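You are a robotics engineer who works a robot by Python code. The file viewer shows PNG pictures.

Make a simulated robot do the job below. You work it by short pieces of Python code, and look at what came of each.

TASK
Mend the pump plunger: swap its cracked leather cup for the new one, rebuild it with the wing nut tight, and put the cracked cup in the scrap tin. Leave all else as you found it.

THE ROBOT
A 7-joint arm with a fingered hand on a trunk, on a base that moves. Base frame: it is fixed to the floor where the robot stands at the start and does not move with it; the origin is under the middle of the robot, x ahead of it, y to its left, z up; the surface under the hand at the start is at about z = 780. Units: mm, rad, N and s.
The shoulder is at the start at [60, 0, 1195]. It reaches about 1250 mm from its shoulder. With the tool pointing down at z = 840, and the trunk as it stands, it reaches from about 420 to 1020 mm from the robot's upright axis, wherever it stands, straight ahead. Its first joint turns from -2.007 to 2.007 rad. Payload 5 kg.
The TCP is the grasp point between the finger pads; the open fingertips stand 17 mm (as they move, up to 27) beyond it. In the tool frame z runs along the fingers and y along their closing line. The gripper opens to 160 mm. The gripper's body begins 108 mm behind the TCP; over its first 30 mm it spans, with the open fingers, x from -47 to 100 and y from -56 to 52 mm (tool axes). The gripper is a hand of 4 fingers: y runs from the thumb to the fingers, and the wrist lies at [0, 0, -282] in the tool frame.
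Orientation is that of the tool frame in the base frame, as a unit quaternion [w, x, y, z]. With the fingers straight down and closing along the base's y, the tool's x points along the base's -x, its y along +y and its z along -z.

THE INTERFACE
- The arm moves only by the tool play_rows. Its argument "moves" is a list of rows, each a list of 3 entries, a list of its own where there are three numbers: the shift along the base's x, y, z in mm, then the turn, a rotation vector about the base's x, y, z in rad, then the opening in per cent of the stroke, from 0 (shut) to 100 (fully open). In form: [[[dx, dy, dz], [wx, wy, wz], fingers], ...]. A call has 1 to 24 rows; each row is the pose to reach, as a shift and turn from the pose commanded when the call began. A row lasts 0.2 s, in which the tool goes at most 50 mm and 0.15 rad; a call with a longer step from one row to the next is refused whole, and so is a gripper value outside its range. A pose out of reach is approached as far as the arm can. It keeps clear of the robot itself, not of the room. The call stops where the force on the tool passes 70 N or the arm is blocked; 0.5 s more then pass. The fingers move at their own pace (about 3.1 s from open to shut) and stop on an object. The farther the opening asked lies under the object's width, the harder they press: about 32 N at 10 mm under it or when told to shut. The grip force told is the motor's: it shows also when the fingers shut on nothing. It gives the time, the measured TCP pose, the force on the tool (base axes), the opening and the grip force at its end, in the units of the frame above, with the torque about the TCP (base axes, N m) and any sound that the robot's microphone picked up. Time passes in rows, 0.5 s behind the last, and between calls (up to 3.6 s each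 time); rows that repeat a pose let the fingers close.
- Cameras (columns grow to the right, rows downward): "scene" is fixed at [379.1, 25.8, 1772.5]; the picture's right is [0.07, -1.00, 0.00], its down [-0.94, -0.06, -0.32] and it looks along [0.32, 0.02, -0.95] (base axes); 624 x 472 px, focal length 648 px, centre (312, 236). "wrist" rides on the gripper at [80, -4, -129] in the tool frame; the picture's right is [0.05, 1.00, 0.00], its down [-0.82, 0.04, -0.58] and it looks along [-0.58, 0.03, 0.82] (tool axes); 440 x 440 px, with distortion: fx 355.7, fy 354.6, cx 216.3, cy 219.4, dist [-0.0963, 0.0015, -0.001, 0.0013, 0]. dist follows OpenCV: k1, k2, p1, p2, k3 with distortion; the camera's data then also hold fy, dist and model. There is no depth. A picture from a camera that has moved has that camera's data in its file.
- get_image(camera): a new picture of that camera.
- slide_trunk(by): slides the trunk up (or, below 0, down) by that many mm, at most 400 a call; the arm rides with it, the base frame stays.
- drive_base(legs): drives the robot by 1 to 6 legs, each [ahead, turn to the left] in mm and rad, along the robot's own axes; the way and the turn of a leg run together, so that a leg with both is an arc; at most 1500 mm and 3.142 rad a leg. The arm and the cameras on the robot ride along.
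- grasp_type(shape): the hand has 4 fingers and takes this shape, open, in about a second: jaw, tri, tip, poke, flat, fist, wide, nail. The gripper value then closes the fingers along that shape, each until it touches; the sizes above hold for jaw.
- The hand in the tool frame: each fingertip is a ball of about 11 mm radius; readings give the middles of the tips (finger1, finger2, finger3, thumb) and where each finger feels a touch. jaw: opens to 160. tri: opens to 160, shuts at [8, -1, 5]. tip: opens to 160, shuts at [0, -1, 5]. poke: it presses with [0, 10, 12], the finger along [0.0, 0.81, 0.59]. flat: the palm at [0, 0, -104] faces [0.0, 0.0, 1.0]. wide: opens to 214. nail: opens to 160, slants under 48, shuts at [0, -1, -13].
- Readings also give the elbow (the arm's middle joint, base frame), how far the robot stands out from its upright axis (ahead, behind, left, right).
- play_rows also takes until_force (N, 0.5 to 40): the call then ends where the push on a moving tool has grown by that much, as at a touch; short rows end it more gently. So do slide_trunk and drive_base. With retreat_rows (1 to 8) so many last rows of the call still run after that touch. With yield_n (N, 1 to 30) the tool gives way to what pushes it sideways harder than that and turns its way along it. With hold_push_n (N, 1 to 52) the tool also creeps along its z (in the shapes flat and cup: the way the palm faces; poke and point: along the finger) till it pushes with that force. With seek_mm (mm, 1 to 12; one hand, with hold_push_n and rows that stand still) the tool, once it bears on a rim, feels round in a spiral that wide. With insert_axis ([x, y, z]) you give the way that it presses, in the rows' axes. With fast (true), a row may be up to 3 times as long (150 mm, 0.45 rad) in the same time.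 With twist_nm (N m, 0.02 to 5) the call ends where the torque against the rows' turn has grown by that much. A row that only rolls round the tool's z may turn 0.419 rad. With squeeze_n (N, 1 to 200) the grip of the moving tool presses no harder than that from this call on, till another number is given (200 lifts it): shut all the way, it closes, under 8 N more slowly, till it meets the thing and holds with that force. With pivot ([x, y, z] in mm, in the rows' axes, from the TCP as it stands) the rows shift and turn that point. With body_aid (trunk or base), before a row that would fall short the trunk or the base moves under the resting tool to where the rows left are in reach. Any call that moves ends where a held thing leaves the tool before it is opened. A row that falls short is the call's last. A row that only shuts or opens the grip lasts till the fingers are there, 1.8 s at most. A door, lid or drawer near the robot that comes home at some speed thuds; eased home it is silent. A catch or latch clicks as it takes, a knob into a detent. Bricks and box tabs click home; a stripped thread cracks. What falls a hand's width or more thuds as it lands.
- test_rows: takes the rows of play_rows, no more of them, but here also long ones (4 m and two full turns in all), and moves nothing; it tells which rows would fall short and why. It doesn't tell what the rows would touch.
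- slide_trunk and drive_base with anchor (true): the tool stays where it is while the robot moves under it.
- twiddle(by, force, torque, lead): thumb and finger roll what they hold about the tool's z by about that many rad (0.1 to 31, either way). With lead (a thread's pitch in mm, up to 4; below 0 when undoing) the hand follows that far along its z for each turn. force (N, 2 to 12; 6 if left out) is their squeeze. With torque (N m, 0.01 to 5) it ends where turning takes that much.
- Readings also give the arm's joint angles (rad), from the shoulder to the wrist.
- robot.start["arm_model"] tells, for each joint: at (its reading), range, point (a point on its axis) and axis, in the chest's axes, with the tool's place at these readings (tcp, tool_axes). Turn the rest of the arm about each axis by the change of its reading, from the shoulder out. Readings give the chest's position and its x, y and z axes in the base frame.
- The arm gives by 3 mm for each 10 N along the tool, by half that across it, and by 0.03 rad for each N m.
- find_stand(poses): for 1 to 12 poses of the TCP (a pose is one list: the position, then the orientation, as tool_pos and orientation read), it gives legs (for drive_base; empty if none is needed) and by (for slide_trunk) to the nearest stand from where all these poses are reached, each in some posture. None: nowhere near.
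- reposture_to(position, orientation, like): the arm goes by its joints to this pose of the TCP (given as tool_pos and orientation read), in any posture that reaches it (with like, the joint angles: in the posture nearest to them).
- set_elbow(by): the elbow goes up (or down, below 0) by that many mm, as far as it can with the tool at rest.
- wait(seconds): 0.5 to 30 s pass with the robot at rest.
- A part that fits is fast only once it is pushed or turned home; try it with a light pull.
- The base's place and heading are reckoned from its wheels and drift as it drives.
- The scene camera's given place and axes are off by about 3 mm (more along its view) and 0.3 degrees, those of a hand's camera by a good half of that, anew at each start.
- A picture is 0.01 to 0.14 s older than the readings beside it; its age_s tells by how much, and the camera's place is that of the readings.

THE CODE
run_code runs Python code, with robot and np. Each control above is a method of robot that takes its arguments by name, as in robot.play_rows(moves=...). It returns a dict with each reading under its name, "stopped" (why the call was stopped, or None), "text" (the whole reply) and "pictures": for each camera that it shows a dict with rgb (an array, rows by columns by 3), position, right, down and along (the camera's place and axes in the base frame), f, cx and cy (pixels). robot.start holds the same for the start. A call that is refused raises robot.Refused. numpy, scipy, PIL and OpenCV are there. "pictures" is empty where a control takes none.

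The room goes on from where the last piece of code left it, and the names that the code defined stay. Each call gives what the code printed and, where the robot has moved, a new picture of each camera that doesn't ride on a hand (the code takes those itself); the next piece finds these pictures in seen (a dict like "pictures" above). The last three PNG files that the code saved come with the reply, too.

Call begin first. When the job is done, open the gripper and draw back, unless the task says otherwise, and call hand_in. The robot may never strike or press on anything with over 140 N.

Request:
begin()

```text
The code runs in /workdir/runs/start0.
clock: 0.0
tool_pos: [619.4, -154.3, 1122.3]
orientation: [0.0, 0.0, 1.0, 0.0]
force: [-0.2, -0.2, -0.1]
ft_torque: [0.0, -0.02, 0.0]
width: 160.2
grip_force: 0.0
shape: jaw
fingertips: [[29.8, 90.3, 7.0], [0.1, 90.7, 6.6], [-30.2, 90.0, 6.9], [-0.6, -91.6, 3.5]]
joint angles: [0.635, 0.339, 0.436, 1.937, -0.178, 0.904, -1.681]
elbow: [235.9, -106.2, 1653.4]
trunk travel left (down, up): [-550.0, 440.0]
robot x, y, heading: [-0.1, 0.4, 0.001]
stands out: [676.0, 310.0, 350.0, 350.0]
chest position: [-0.2, 0.7, 1197.9]
chest axes: [[1.0, 0.0, -0.0001], [0.0, 1.0, 0.0], [0.0001, 0.0, 1.0]]
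at 0 s; pictures: scene
```

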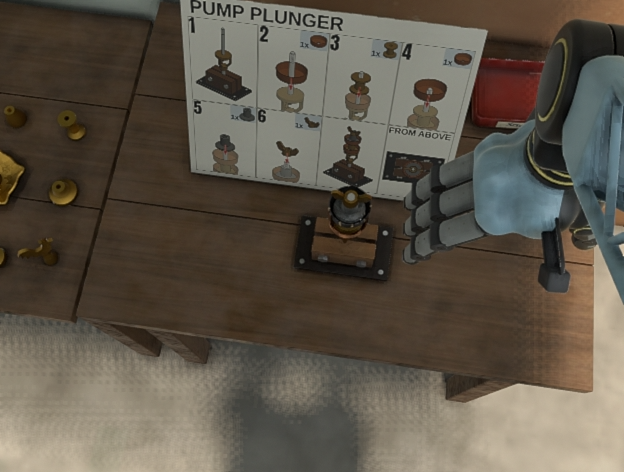

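```python
import numpy as np, cv2
from PIL import Image
print(robot.start.keys())
print(robot.start['arm_model'])
def save(p,name,scale=2,crop=None):
    im=Image.fromarray(p['rgb'] if isinstance(p,dict) else p)
    if crop: im=im.crop(crop)
    im=im.resize((int(im.width*scale),int(im.height*scale)),Image.LANCZOS)
    im.save(name)
r=robot.get_image(camera='scene')
s=r['pictures']['scene']
print({k:v for k,v in s.items() if k!='rgb'})
save(s,'a.png',4,(170,0,500,290))
r=robot.get_image(camera='wrist')
w=r['pictures']['wrist']
print({k:v for k,v in w.items() if k!='rgb'})
save(w,'b.png',2)
save(s,'c.png',2)
```

```text
dict_keys(['stopped', 'text', 'clock', 'tool_pos', 'orientation', 'force', 'ft_torque', 'width', 'grip_force', 'shape', 'fingertips', 'joint angles', 'elbow', 'trunk travel left (down, up)', 'robot x, y, heading', 'stands out', 'chest position', 'chest axes', 'pictures', 'arm_model'])
{'at': [0.63443, 0.33824, 0.43633, 1.93732, -0.1782, 0.90321, -1.67988], 'range': [[-1.95477, 1.95477], [-0.31416, 2.70526], [-2.56563, 2.56563], [0.03491, 2.56563], [-2.86234, 2.86234], [-2.00713, 2.00713], [-3.00197, 3.00197]], 'point': [[59.9, 0.0, -102.9], [59.9, 0.0, -2.9], [99.9, -29.5, 138.4], [233.9, -105.4, 455.0], [374.4, -128.4, 397.1], [619.0, -155.0, 203.2], [619.1, -154.9, 133.2]], 'axis': [[0.0001, 0.0, -1.0], [0.5927, 0.8054, 0.0], [0.2672, -0.1967, 0.9433], [0.2162, 0.9662, 0.1402], [0.7809, -0.0849, -0.6189], [0.1088, 0.9941, 0.001], [0.0003, 0.001, -1.0]], 'slides': [False, False, False, False, False, False, False], 'tcp': [619.1, -154.7, -78.5], 'tool_axes': [[-1.0, -0.0001, -0.0003], [-0.0001, 1.0, 0.001], [0.0003, 0.001, -1.0]]}
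{'position': array([ 379.1,   25.8, 1772.5]), 'right': array([ 0.0676, -0.9977,  0.    ]), 'down': array([-0.9438, -0.0639, -0.3243]), 'along': array([ 0.3236,  0.0219, -0.9459]), 'f': 648.4, 'cx': 312.0, 'cy': 236.0, 'age_s': 0.03}
{'position': array([ 539.3, -160.2, 1251.9]), 'right': array([-0.0517,  0.9987,  0.0012]), 'down': array([0.8145, 0.0415, 0.5788]), 'along': array([ 0.578 ,  0.031 , -0.8155]), 'f': 355.7, 'cx': 216.3, 'cy': 219.4, 'fy': 354.6, 'dist': array([-0.0963,  0.0015, -0.001 ,  0.0013,  0.    ]), 'model': 'radial', 'age_s': 0.013}
at 0 s; pictures: a.png, b.png, c.png
```

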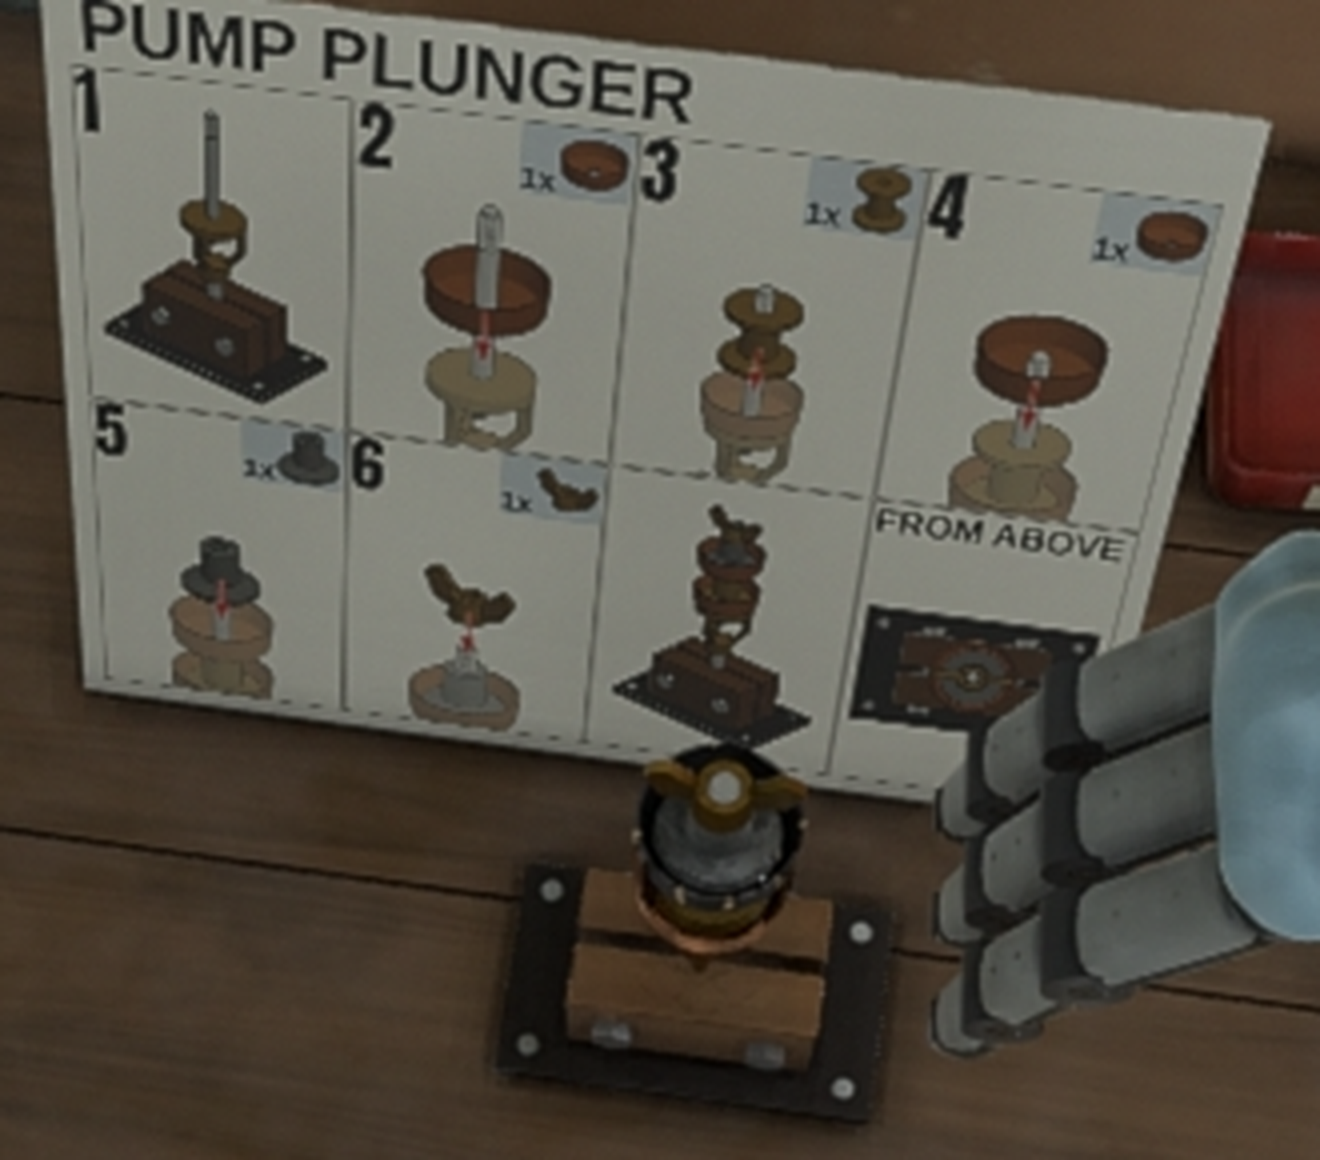

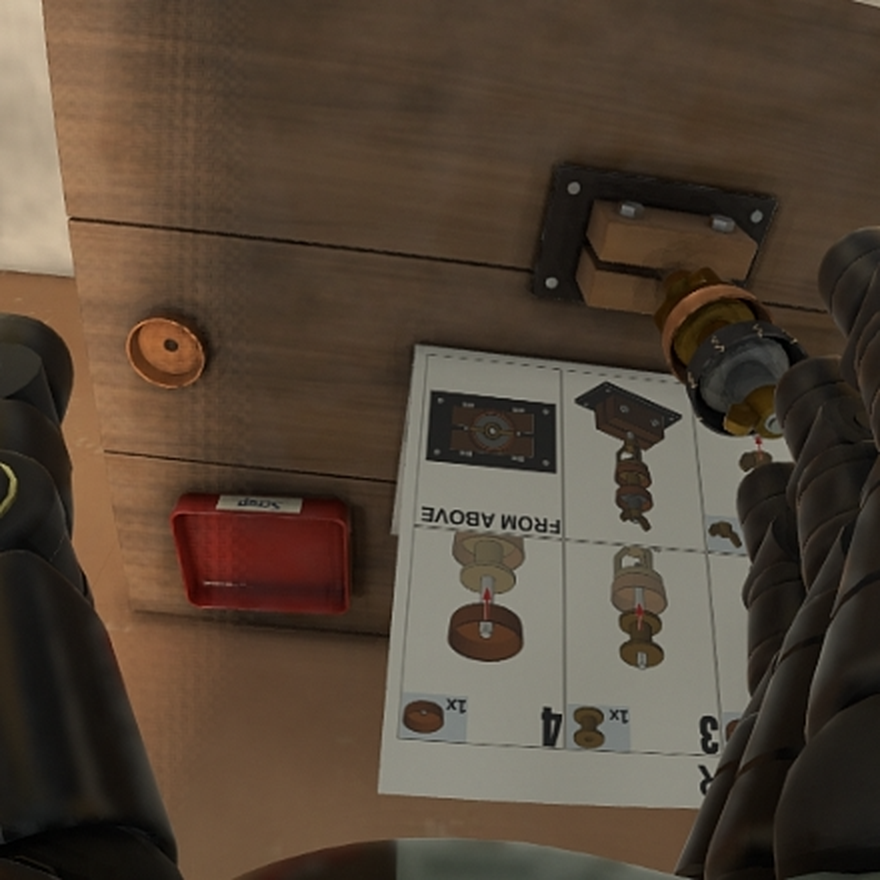

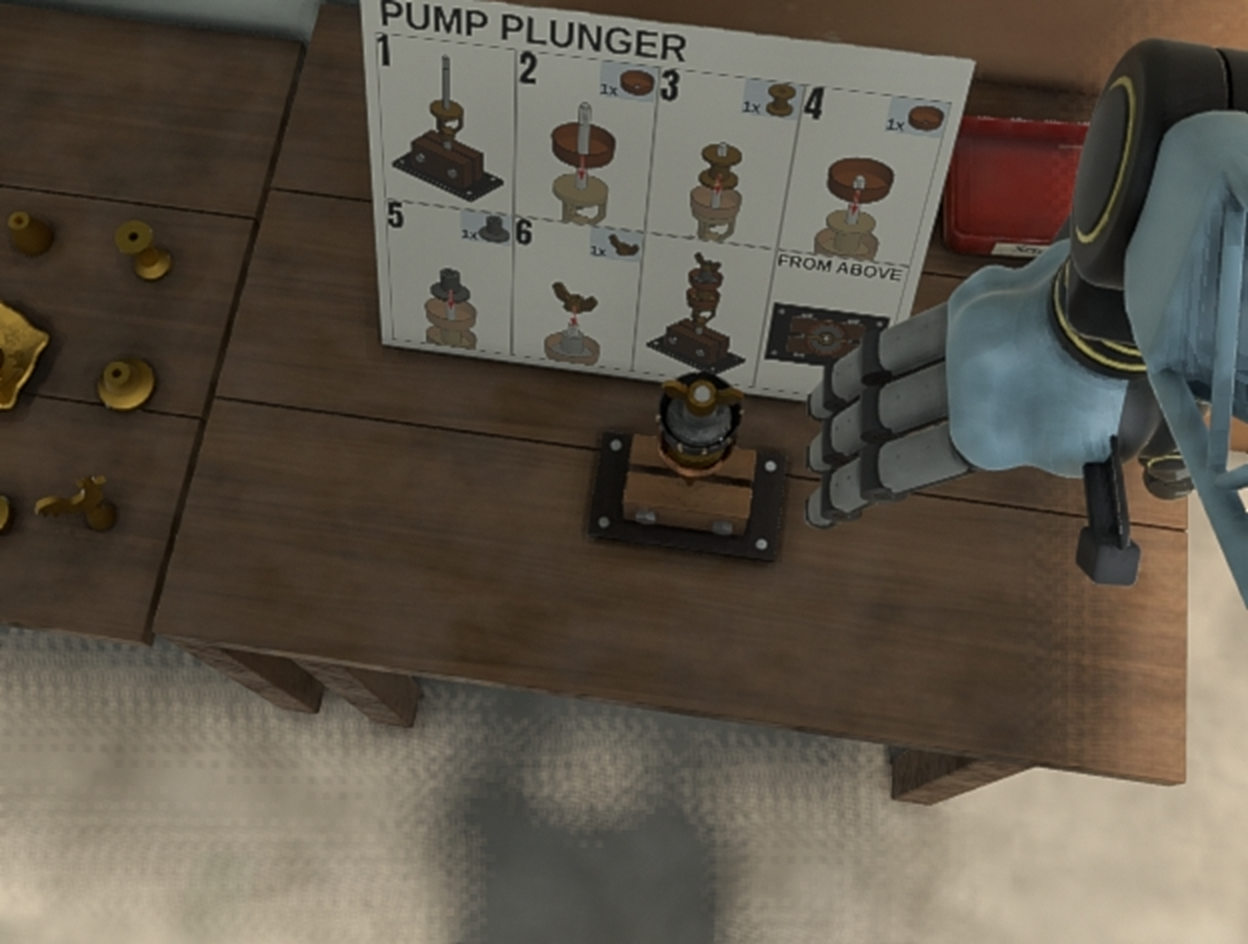

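```python
from scipy.spatial.transform import Rotation as Rot
def ray(p,u,v):
    if 'dist' in p:
        K=np.array([[p['f'],0,p['cx']],[0,p['fy'],p['cy']],[0,0,1.]])
        x,y=cv2.undistortPoints(np.array([[[u,v]]],float),K,np.array(p['dist'],float))[0,0]
    else:
        x=(u-p['cx'])/p['f'];y=(v-p['cy'])/p['f']
    d=np.array(p['along'])+x*np.array(p['right'])+y*np.array(p['down'])
    return np.array(p['position'],float),d/np.linalg.norm(d)
def onz(p,u,v,z):
    o,d=ray(p,u,v);return o+d*(z-o[2])/d[2]
def proj(p,X):
    X=np.atleast_2d(X)-np.array(p['position'])
    c=np.stack([X@p['right'],X@p['down'],X@p['along']],1)
    if 'dist' in p:
        K=np.array([[p['f'],0,p['cx']],[0,p['fy'],p['cy']],[0,0,1.]])
        return cv2.projectPoints(c,np.zeros(3),np.zeros(3),K,np.array(p['dist'],float))[0][:,0]
    return np.stack([c[:,0]/c[:,2]*p['f']+p['cx'],c[:,1]/c[:,2]*p['f']+p['cy']],1)
def tri(*obs):
    A=np.zeros((3,3));b=np.zeros(3);rs=[]
    for p,u,v in obs:
        o,d=ray(p,u,v);M=np.eye(3)-np.outer(d,d);A+=M;b+=M@o;rs.append((o,M))
    X=np.linalg.solve(A,b)
    return X,[round(float(np.linalg.norm(M@(X-o))),2) for o,M in rs]
s0=s;w0=w
print('rod top',tri((s,351,197),(w,386,212)))
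print('bolt',tri((s,385.3,233),(w,275.5,141.5)))
print('bolt',tri((s,380.7,272),(w,286.7,94)))
print('bolt',tri((s,301.7,261),(w,378,108)))
print('new cup',onz(w,83,176,795),onz(w,86,172.5,783))
for uv in [(87,248),(174,250),(174,306),(95,303)]: print('tin',onz(w,*uv,805))
print('sheet bottom',onz(s,191,172,780),onz(w,207,172,780))
print('sheet top R',tri((s,487,30),(w,189,396)))
print('table',onz(s,78,318,780),onz(s,592,391,780),onz(s,593,265,780))
```

```text
rod top (array([ 700.65115167,   -3.13979966, 1000.65071187]), [1.21, 1.21])
bolt (array([727.73681335, -68.25885016, 793.51390147]), [0.71, 0.71])
bolt (array([662.52703346, -62.99905621, 792.51603897]), [0.41, 0.41])
bolt (array([672.02632478,  61.88316882, 792.72435374]), [0.39, 0.39])
new cup [ 794.80595003 -342.7759905   795.        ] [ 795.32326338 -341.99989011  783.        ]
tin [ 925.38065072 -354.60965371  805.        ]
tin [ 921.45923013 -209.53304692  805.        ]
tin [1060.35313826 -212.38860274  805.        ]
tin [1062.13957083 -362.44073     805.        ]
sheet bottom [818.00526658 258.6324469  780.        ] [ 787.83442452 -160.58729769  780.        ]
sheet top R (array([ 930.95229026, -170.0887756 , 1048.06851327]), [0.71, 0.71])
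table [559.96433374 401.79386033 780.        ] [ 502.43371505 -385.59616941  780.        ] [ 700.16688852 -401.3488225   780.        ]
at 0 s; pictures: none, as the robot has not moved
```

```python
R0=Rot.from_quat([0,1,0,0])  # xyzw
S={'r':robot.start,'open':100}
def q2R(q): return Rot.from_quat([q[1],q[2],q[3],q[0]])
def R2q(R):
    x,y,z,w=R.as_quat();return [float(w),float(x),float(y),float(z)]
def P(): return np.array(S['r']['tool_pos'],float)
def RR(): return q2R(S['r']['orientation'])
def show(r,full=False):
    if full: print(r['text']);return
    ks=['stopped','tool_pos','force','ft_torque','width','grip_force']
    e=(q2R(r['orientation'])*R0.inv()).as_rotvec()
    print({k:r.get(k) for k in ks},'rv',np.round(np.degrees(e),1))
    extra=[k for k in r if k not in robot.start and k not in ks]
    for k in extra: print('   ',k,r[k])
def upd(r,quiet=False,full=False):
    S['r']=r
    if not quiet: show(r,full)
    return r
def rows(m,quiet=False,full=False,**kw):
    m=[[list(map(float,a)),list(map(float,b)),float(c)] for a,b,c in m]
    S['open']=m[-1][2]
    return upd(robot.play_rows(moves=m,**kw),quiet,full)
def rel(d=(0,0,0),w=(0,0,0),o=None,step=30,astep=0.1,hold=0,**kw):
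    d=np.array(d,float);w=np.array(w,float)
    if o is None:o=S['open']
    n=int(max(1,np.ceil(np.linalg.norm(d)/step),np.ceil(np.linalg.norm(w)/astep)))
    done=0
    while done<n:
        k=min(24-hold,n-done)
        m=[[d*i/n,w*i/n,o] for i in range(1,k+1)]
        done+=k
        if done==n: m+= [m[-1]]*hold
        r=rows(m,**kw)
        if r['stopped']: break
    return r
def goto(p=None,R=None,**kw):
    d=np.zeros(3) if p is None else np.array(p,float)-P()
    w=np.zeros(3) if R is None else (R*RR().inv()).as_rotvec()
    return rel(d,w,**kw)
def Rz(deg): return Rot.from_euler('z',deg,degrees=True)
def Ry(deg): return Rot.from_euler('y',deg,degrees=True)
def Rx(deg): return Rot.from_euler('x',deg,degrees=True)
def wr(name=None,scale=2,crop=None):
    p=robot.get_image(camera='wrist')['pictures']['wrist']
    if name: save(p,name,scale,crop)
    return p
def sc(name=None,scale=2,crop=None):
    p=robot.get_image(camera='scene')['pictures']['scene']
    if name: save(p,name,scale,crop)
    return p
goto([600,-3,1100],R0)
goto([620,-3,1040],R0)
w1=wr('a.png')
print(S['r']['text'])
```

```text
{'stopped': None, 'tool_pos': [599.3, -3.5, 1098.6], 'force': [0.6, 0.4, 0.1], 'ft_torque': [0.0, -0.03, 0.0], 'width': 160.2, 'grip_force': 0.0} rv [0. 0. 0.]
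    joints allow a turn about the tool's z of [4.712, -2.443]
{'stopped': None, 'tool_pos': [621.1, -3.5, 1040.4], 'force': [0.9, -0.5, 0.3], 'ft_torque': [0.03, 0.02, 0.03], 'width': 160.2, 'grip_force': 0.1} rv [0. 0. 0.]
    joints allow a turn about the tool's z of [5.585, -2.443]
clock: 3.6
tool_pos: [621.1, -3.5, 1040.4]
orientation: [0.0, 0.0, 1.0, 0.0]
force: [0.9, -0.5, 0.3]
ft_torque: [0.03, 0.02, 0.03]
width: 160.2
grip_force: 0.1
shape: jaw
fingertips: [[30.2, 89.9, 6.5], [0.0, 89.9, 5.8], [-29.4, 89.8, 6.2], [-0.6, -91.6, 3.5]]
joint angles: [0.377, 0.419, 0.445, 2.047, -0.265, 0.73, -1.337]
elbow: [290.4, -69.0, 1634.4]
joints allow a turn about the tool's z of: [5.585, -2.443]
trunk travel left (down, up): [-550.0, 440.0]
robot x, y, heading: [-0.2, 0.4, 0.001]
stands out: [684.0, 310.0, 350.0, 350.0]
chest position: [-0.1, 0.7, 1197.9]
chest axes: [[1.0, 0.0, -0.0003], [0.0, 1.0, 0.0001], [0.0003, -0.0001, 1.0]]
at 4 s; pictures: scene, a.png
```

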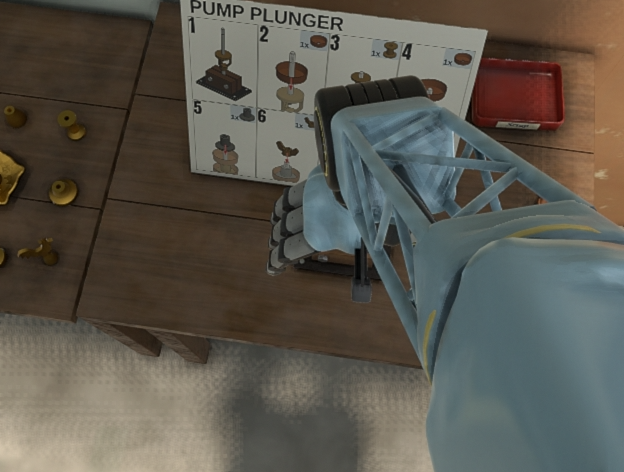

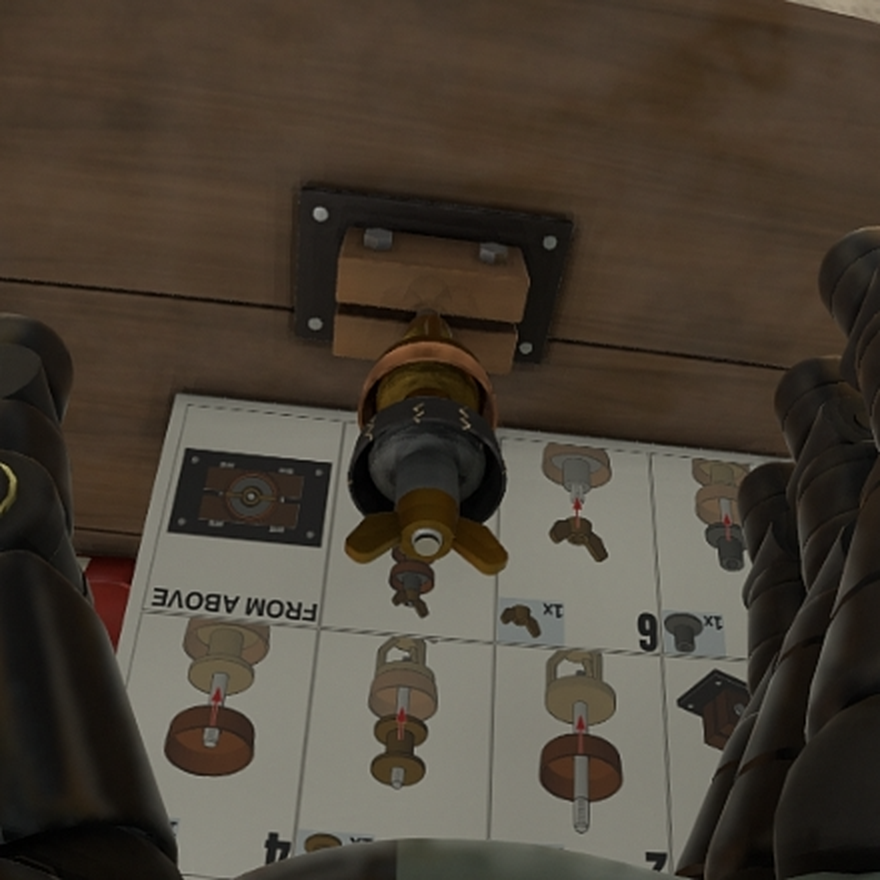

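```python
goto([600,-3,1040],Ry(-25)*R0)
goto([610,-3,970],Ry(-50)*R0)
goto([650,-3,950],Ry(-50)*R0)
w2=wr()
save(w2['rgb'][::-1,::-1].copy(),'a.png',2.5)
save(w2,'b.png',5,(130,130,310,350))
print(S['r']['text'])
```

```text
{'stopped': None, 'tool_pos': [599.0, -2.9, 1039.3], 'force': [0.1, 0.3, -0.5], 'ft_torque': [-0.03, -0.01, 0.02], 'width': 160.2, 'grip_force': 0.1} rv [  0.1 -25.   -0.2]
    joints allow a turn about the tool's z of [5.934, -2.618]
{'stopped': None, 'tool_pos': [608.5, -2.1, 992.3], 'force': [-0.8, -0.1, -0.1], 'ft_torque': [0.0, 0.03, 0.02], 'width': 160.2, 'grip_force': 0.1} rv [ -0.2 -42.3   0.2]
    out of reach, approached as far as the arm can row 4 (row 4: joint 4 at its end (1 is at the shoulder); short by 7.0 mm and 0.052 rad)
    joints allow a turn about the tool's z of [6.283, -3.142]
{'stopped': None, 'tool_pos': [650.6, -3.9, 949.3], 'force': [-0.6, 0.0, 0.1], 'ft_torque': [0.04, -0.04, 0.01], 'width': 160.2, 'grip_force': 0.0} rv [  0.1 -49.8   0. ]
    joints allow a turn about the tool's z of [6.283, -3.142]
clock: 7.7
tool_pos: [650.6, -3.9, 949.3]
orientation: [0.421, 0.0, 0.907, 0.001]
force: [-0.6, 0.0, 0.1]
ft_torque: [0.04, -0.04, 0.01]
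width: 160.2
grip_force: 0.0
shape: jaw
fingertips: [[30.2, 89.9, 6.5], [0.0, 89.9, 5.8], [-29.4, 89.8, 6.2], [-0.6, -91.6, 3.5]]
joint angles: [-0.386, 0.637, -0.431, 2.51, -0.187, -0.848, -1.23]
elbow: [368.3, 108.3, 1573.3]
joints allow a turn about the tool's z of: [6.283, -3.142]
trunk travel left (down, up): [-550.0, 440.0]
robot x, y, heading: [-0.1, 0.4, 0.001]
stands out: [692.0, 310.0, 350.0, 350.0]
chest position: [-0.6, 0.8, 1198.0]
chest axes: [[1.0, 0.0, 0.0003], [0.0, 1.0, -0.0001], [-0.0003, 0.0001, 1.0]]
at 8 s; pictures: scene, a.png, b.png
```

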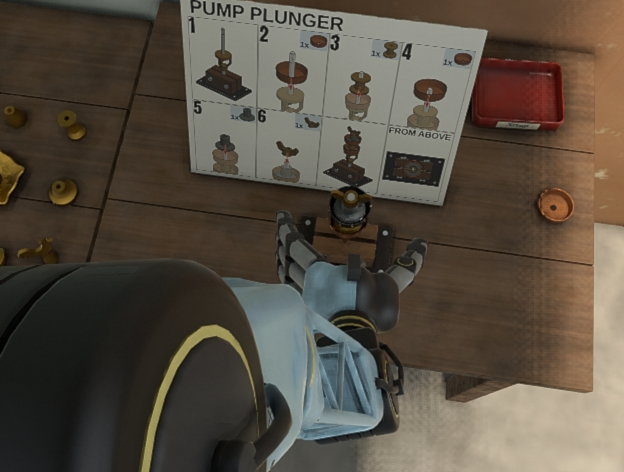

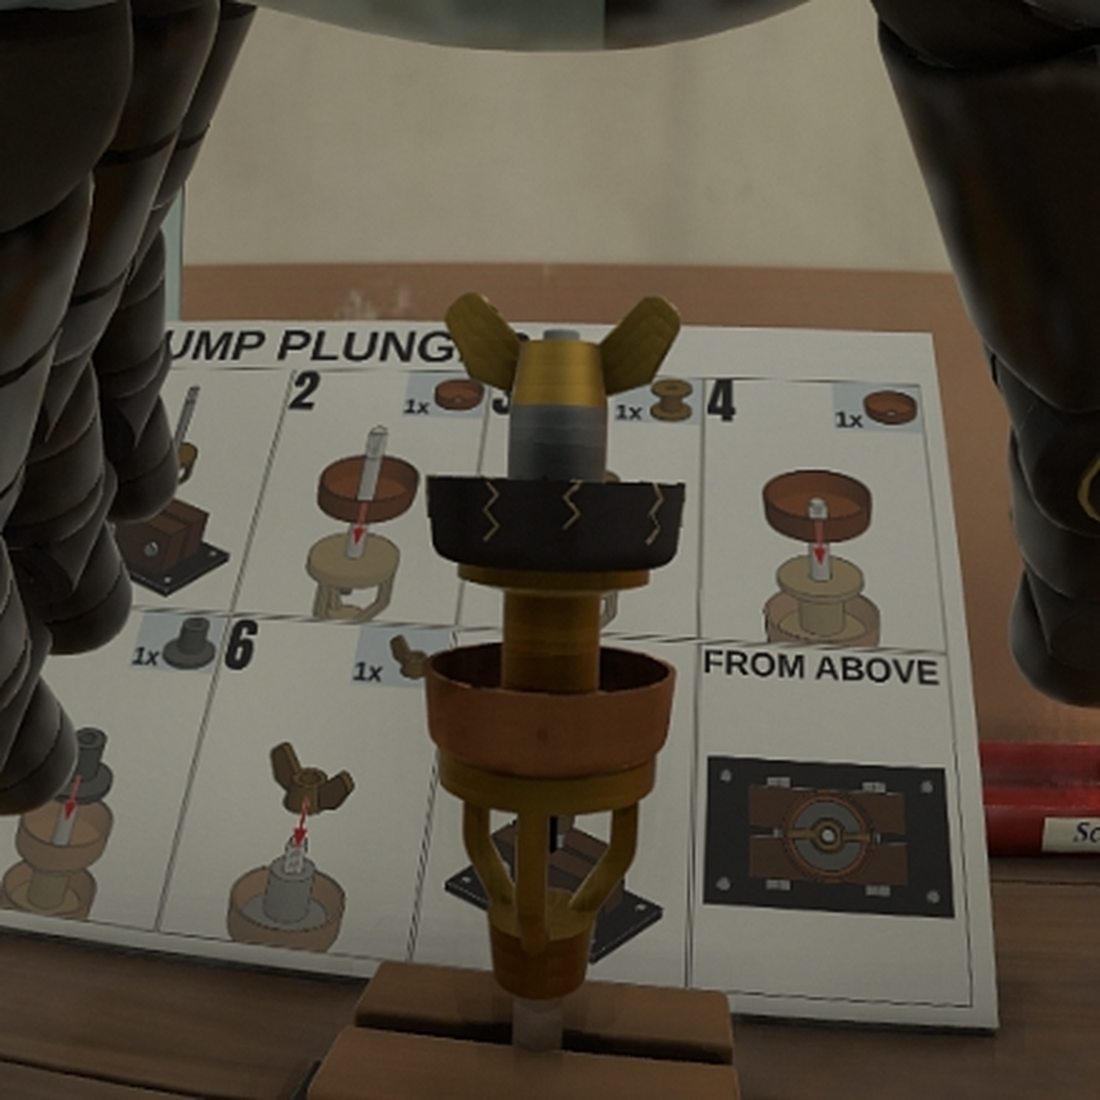

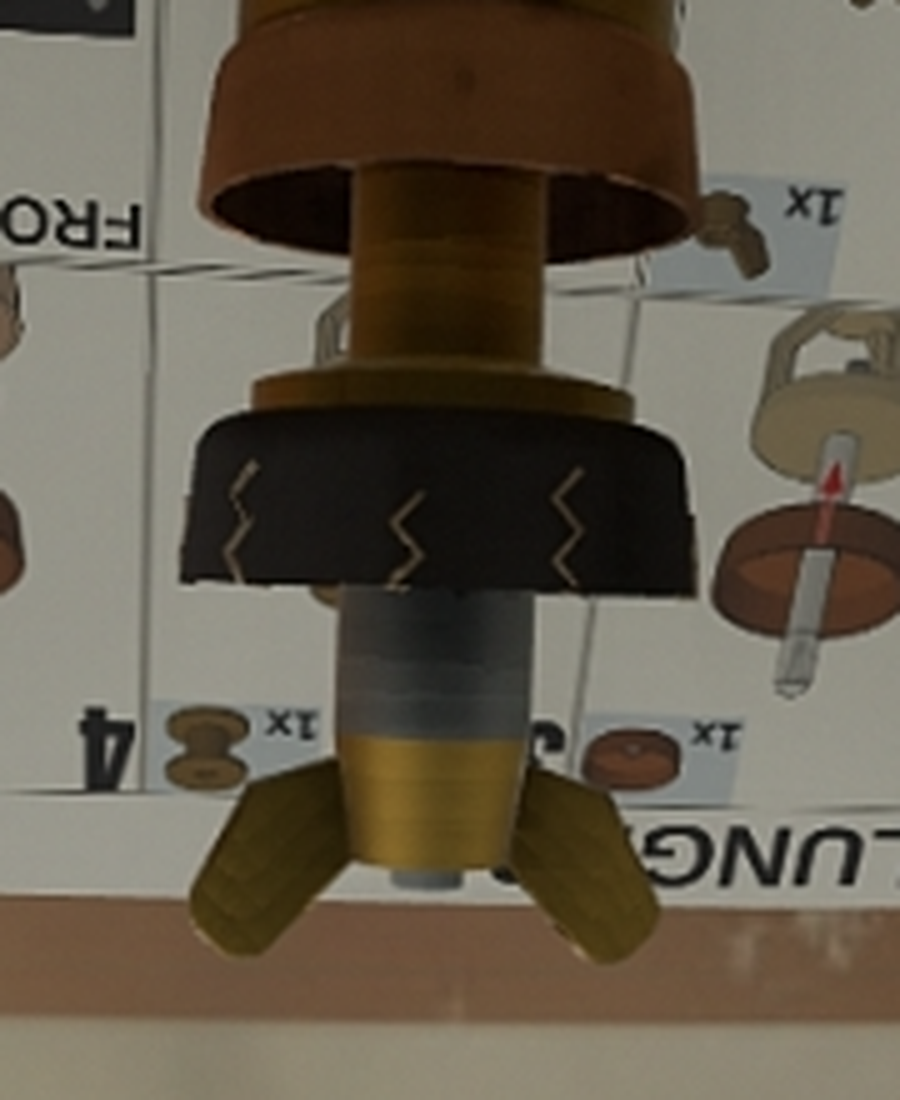

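```python
def b2(x,y): return (130+x/5,130+y/5)
print(tri((w1,213,271.5),(w2,*b2(427,885))))
print(tri((w1,213,271.5),(w2,*b2(427,885)),(w0,386,212)))
print(tri((s0,351.25,197),(w2,*b2(427,885))))
def onx(p,u,v,x):
    o,d=ray(p,u,v);return o+d*(x-o[0])/d[0]
for n,uv in dict(rodL=(392,880),rodR=(463,880),nutTopL=(352,860),nutTopR=(508,864),nutBotL=(337,738),nutBotR=(530,740),wingLtop=(243,957),wingLout=(190,905),wingLlow=(245,785),wingRtop=(608,963),wingRout=(661,912),wingRlow=(610,793),rimL=(181,581),rimR=(697,596),cupbL=(197,440),cupbR=(682,455),spoolTL=(252,408),spoolTR=(634,420),spoolbL=(252,382),spoolbR=(634,395),stemL=(350,300),stemR=(543,300),lowrimL=(198,205),lowrimR=(700,215)).items():
    print(n,np.round(onx(w2,*b2(*uv),700.5),1))
save(w1,'a.png',6,(150,160,290,310))
s1=sc('b.png',8,(520,170,590,240))
```

```text
(array([ 697.64838134,   -1.62221519, 1003.44085665]), [0.31, 0.31])
(array([ 699.97834997,   -2.43023336, 1002.60444034]), [1.62, 1.32, 2.08])
(array([ 698.1939379 ,   -2.43485485, 1003.54858664]), [0.53, 0.53])
rodL [ 700.5   -5.7 1003.5]
rodR [ 700.5    2.2 1003.2]
nutTopL [ 700.5  -10.2 1001.4]
nutTopR [ 700.5    7.1 1001.3]
nutBotL [700.5 -12.4 987.9]
nutBotR [700.5   9.1 987.4]
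wingLtop [ 700.5  -21.9 1012.6]
wingLout [ 700.5  -28.  1007. ]
wingLlow [700.5 -22.4 993.5]
wingRtop [ 700.5   18.6 1012. ]
wingRout [ 700.5   24.4 1006.2]
wingRlow [700.5  18.2 993.1]
rimL [700.5 -30.5 971.1]
rimR [700.5  27.4 970.7]
cupbL [700.5 -29.5 955.2]
cupbR [700.5  25.3 954.8]
spoolTL [700.5 -23.5 951.3]
spoolTR [700.5  19.7 951. ]
spoolbL [700.5 -23.6 948.4]
spoolbR [700.5  19.7 948.1]
stemL [700.5 -12.9 938.6]
stemR [700.5   9.  937.6]
lowrimL [700.5 -30.7 928.3]
lowrimR [700.5  26.7 926.9]
at 8 s; pictures: a.png, b.png
```

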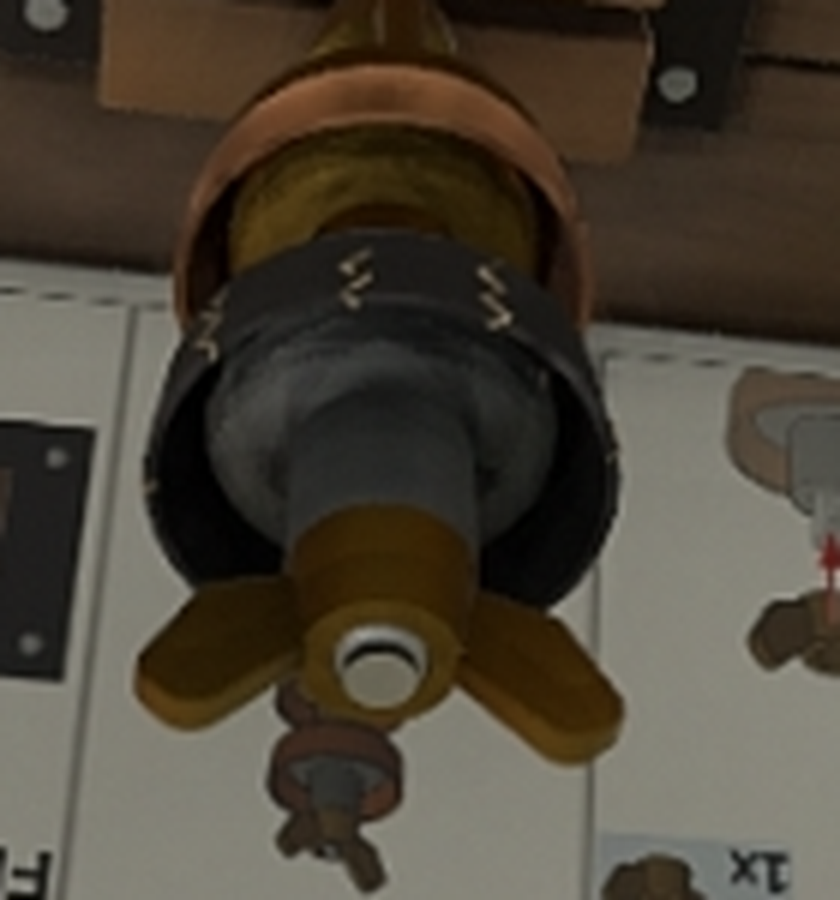

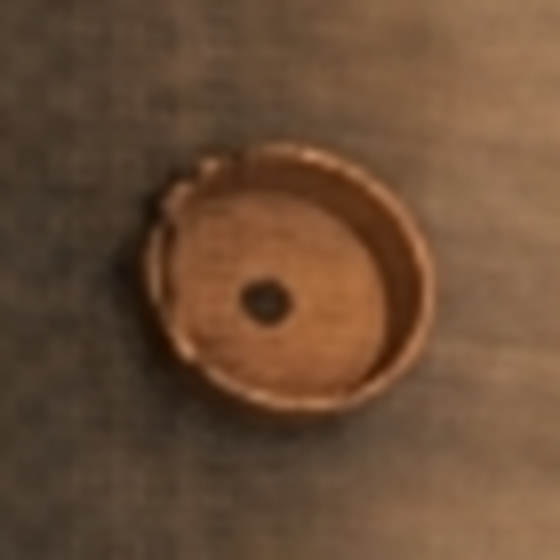

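```python
goto([640,-3,1010],Ry(-40)*R0)
goto([630,-3,1080],Ry(-15)*R0)
goto([650,-3,1100],R0)
upd(robot.grasp_type(shape='tip'))
print(S['r']['fingertips'])
ims=[]
for o in [50,35,25,12,6]:
    r=rows([[[0,0,0],[0,0,0],o]]*2,quiet=True)
    print(o,r['width'],r['fingertips'],r['grip_force'])
    ims.append(wr()['rgb'])
upd(robot.grasp_type(shape='nail'))
for o in [35,25,12,6]:
    r=rows([[[0,0,0],[0,0,0],o]]*2,quiet=True)
    print(o,r['width'],r['fingertips'],r['grip_force'])
    ims.append(wr()['rgb'])
Image.fromarray(np.vstack([np.hstack(ims[i:i+3]) for i in (0,3,6)])).save('a.png')
```

```text
{'stopped': None, 'tool_pos': [641.2, -2.2, 1010.5], 'force': [-0.5, -0.3, 0.1], 'ft_torque': [-0.04, 0.0, 0.0], 'width': 160.2, 'grip_force': 0.1} rv [ -0.1 -40.2   0. ]
    joints allow a turn about the tool's z of [6.283, -3.316]
{'stopped': None, 'tool_pos': [629.0, -3.2, 1080.8], 'force': [-0.1, -0.2, -0.7], 'ft_torque': [0.0, -0.03, 0.01], 'width': 160.2, 'grip_force': 0.2} rv [  0.2 -15.1  -0.2]
    joints allow a turn about the tool's z of [5.585, -2.443]
{'stopped': None, 'tool_pos': [649.3, -2.9, 1098.9], 'force': [0.1, 0.1, 0.9], 'ft_torque': [0.04, 0.01, 0.0], 'width': 160.2, 'grip_force': 0.1} rv [-0.1  0.3  0. ]
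    joints allow a turn about the tool's z of [5.585, -2.443]
{'stopped': None, 'tool_pos': [649.6, -2.8, 1098.4], 'force': [0.6, 0.5, 0.4], 'ft_torque': [-0.02, 0.0, 0.02], 'width': 160.2, 'grip_force': 0.0} rv [-0.1  0.2  0. ]
[[30.0, 122.5, -13.5], [0.0, 89.9, 5.8], [-29.6, 122.8, -13.1], [0.4, -92.8, 4.0]]
50 79.2 [[30.0, 122.5, -13.5], [0.0, 50.1, 6.4], [-29.6, 122.8, -13.1], [-0.2, -53.2, 4.2]] 0.0
35 55.9 [[29.8, 123.7, -13.6], [0.6, 38.9, 7.8], [-29.6, 124.0, -14.1], [0.1, -40.6, 4.0]] 0.0
25 38.5 [[30.6, 122.0, -12.4], [-0.3, 30.0, 6.5], [-30.3, 121.4, -12.2], [0.5, -31.8, 3.6]] 0.0
12 19.7 [[30.6, 123.2, -15.4], [-0.1, 18.8, 6.4], [-29.9, 123.9, -15.3], [0.0, -21.8, 2.7]] 0.1
6 8.1 [[30.7, 122.3, -12.8], [0.2, 13.8, 5.8], [-29.7, 123.6, -13.3], [0.2, -17.0, 3.9]] 0.2
{'stopped': None, 'tool_pos': [649.6, -2.8, 1098.4], 'force': [-0.3, 0.3, -0.1], 'ft_torque': [-0.04, 0.01, 0.01], 'width': 159.8, 'grip_force': 0.1} rv [-0.1  0.2  0. ]
35 56.1 [[29.8, 122.3, -11.9], [-0.1, 38.1, -6.4], [-29.8, 125.1, -14.2], [0.1, -40.1, -8.0]] 0.0
25 39.2 [[29.8, 119.8, -11.1], [0.3, 30.1, -13.2], [-29.8, 125.1, -14.2], [0.0, -32.6, -14.2]] 0.0
12 19.6 [[30.1, 122.1, -12.5], [0.4, 20.3, -12.3], [-29.5, 123.9, -13.5], [0.2, -23.5, -14.0]] 0.0
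6 9.6 [[30.3, 124.1, -13.8], [0.3, 14.3, -12.5], [-30.3, 122.3, -12.8], [0.6, -17.8, -13.7]] 0.0
at 30 s; pictures: scene, a.png
```

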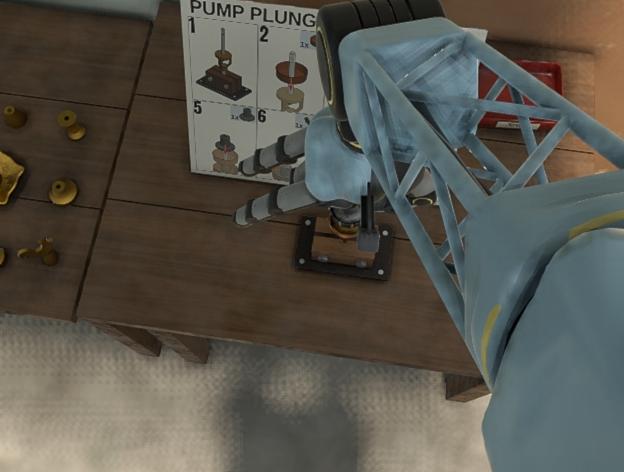

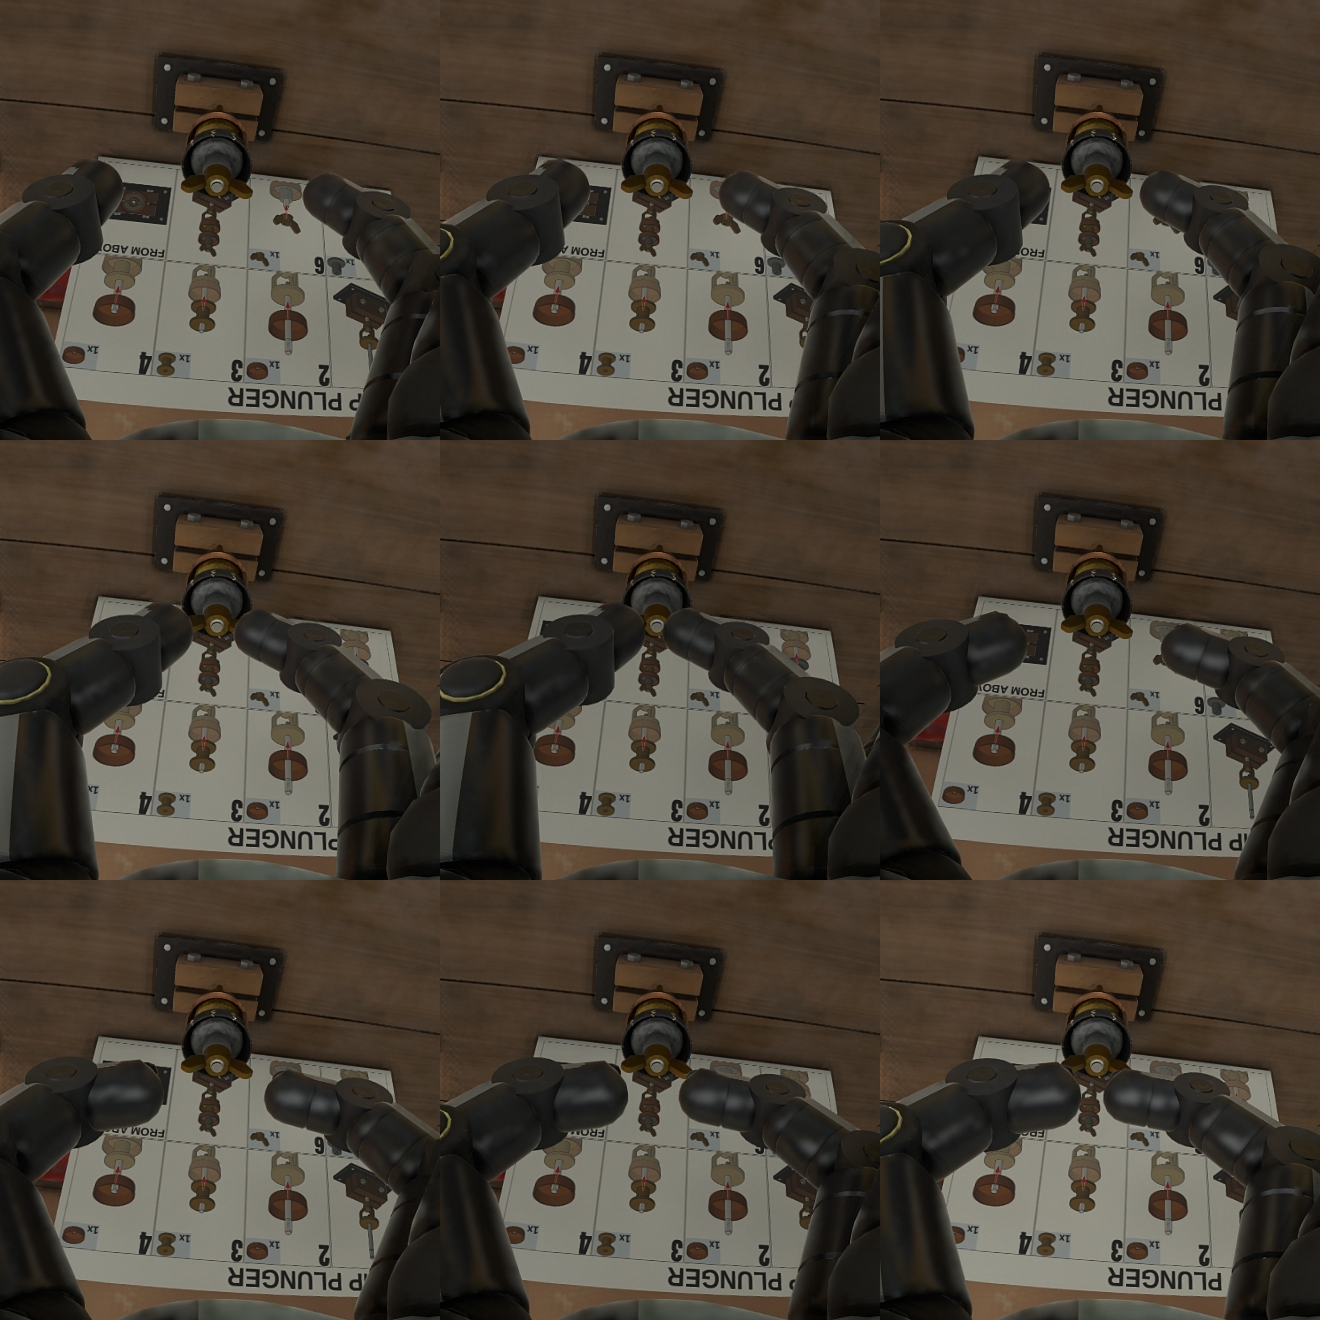

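```python
upd(robot.grasp_type(shape='tip'));S['open']=45
goto([698,-2,1080],R0,o=45)
goto([698,-2,1040],R0,hold=2)
cal=[]
def yawnow():
    x=RR().apply([-1,0,0]);return np.degrees(np.arctan2(x[1],x[0]))
def snap():
    r=robot.get_image(camera='wrist');p=r['pictures']['wrist']
    p['tp']=np.array(r.get('tool_pos',S['r']['tool_pos']),float);p['q']=r.get('orientation',S['r']['orientation'])
    return p
for yaw in [86,0,-94,-180]:
    goto([698,-2,1040],Rz(yaw)*R0,hold=2,astep=0.14)
    print(S['r']['joint angles'])
    cal.append(snap())
ims=[]
for p in cal:
    u,v=proj(p,[698,-1.8,1003.3])[0];print(u,v)
    ims.append(np.array(Image.fromarray(p['rgb']).crop((150,110,280,240)).resize((650,650),Image.LANCZOS)))
Image.fromarray(np.vstack([np.hstack(ims[:2]),np.hstack(ims[2:])])).save('a.png')
```

```text
{'stopped': None, 'tool_pos': [649.6, -2.8, 1098.4], 'force': [0.1, -0.1, -0.1], 'ft_torque': [0.02, -0.01, 0.03], 'width': 159.9, 'grip_force': 0.1} rv [-0.1  0.2  0. ]
{'stopped': None, 'tool_pos': [697.4, -3.2, 1080.6], 'force': [-0.4, -0.7, 0.6], 'ft_torque': [-0.01, 0.04, -0.03], 'width': 128.6, 'grip_force': 0.0} rv [0.  0.2 0. ]
    joints allow a turn about the tool's z of [5.411, -2.269]
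{'stopped': None, 'tool_pos': [698.9, -0.2, 1039.8], 'force': [-0.9, 0.4, -0.5], 'ft_torque': [-0.03, 0.04, 0.01], 'width': 65.6, 'grip_force': 0.1} rv [ 0.  -0.1 -0.1]
    mean force [0.0, 0.13, -0.27]
    joints allow a turn about the tool's z of [5.411, -2.269]
{'stopped': None, 'tool_pos': [699.3, -3.3, 1039.5], 'force': [0.7, 0.3, -0.1], 'ft_torque': [0.0, -0.01, -0.01], 'width': 72.1, 'grip_force': 0.0} rv [ 0.3  0.1 86.4]
    mean force [-0.09, 0.26, 0.3]
    joints allow a turn about the tool's z of [6.283, -0.873]
[0.656, 0.688, 0.89, 1.84, -0.654, 0.941, -2.55]
{'stopped': None, 'tool_pos': [695.7, -2.1, 1040.6], 'force': [-0.5, 0.4, -0.2], 'ft_torque': [0.05, 0.0, 0.02], 'width': 72.1, 'grip_force': 0.0} rv [-0.2  0.  -0.6]
    mean force [-0.33, 0.17, 0.01]
    joints allow a turn about the tool's z of [5.411, -2.269]
[0.412, 0.562, 0.538, 1.847, -0.38, 0.838, -1.244]
{'stopped': None, 'tool_pos': [700.1, -1.7, 1039.9], 'force': [0.7, -0.2, -0.2], 'ft_torque': [-0.01, 0.01, 0.0], 'width': 72.1, 'grip_force': 0.1} rv [  0.1   0.1 -93.6]
    mean force [-0.07, 0.05, 0.01]
    joints allow a turn about the tool's z of [3.84, -4.014]
[0.11, 0.511, 0.138, 1.838, -0.094, 0.798, 0.14]
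{'stopped': None, 'tool_pos': [696.7, -1.0, 1038.9], 'force': [0.0, 0.6, 0.8], 'ft_torque': [-0.01, -0.01, 0.01], 'width': 72.1, 'grip_force': 0.0} rv [  0.4  -0.4 179.8]
    mean force [-0.03, -0.24, 0.25]
    joints allow a turn about the tool's z of [2.269, -5.411]
[-0.161, 0.513, -0.213, 1.845, 0.148, 0.801, 1.445]
214.87533284799622 164.5732642775252
219.75533779087627 162.2151253388528
212.35857901199475 159.1957607818829
214.79907418466703 161.5477972755284
at 44 s; pictures: scene, a.png
```

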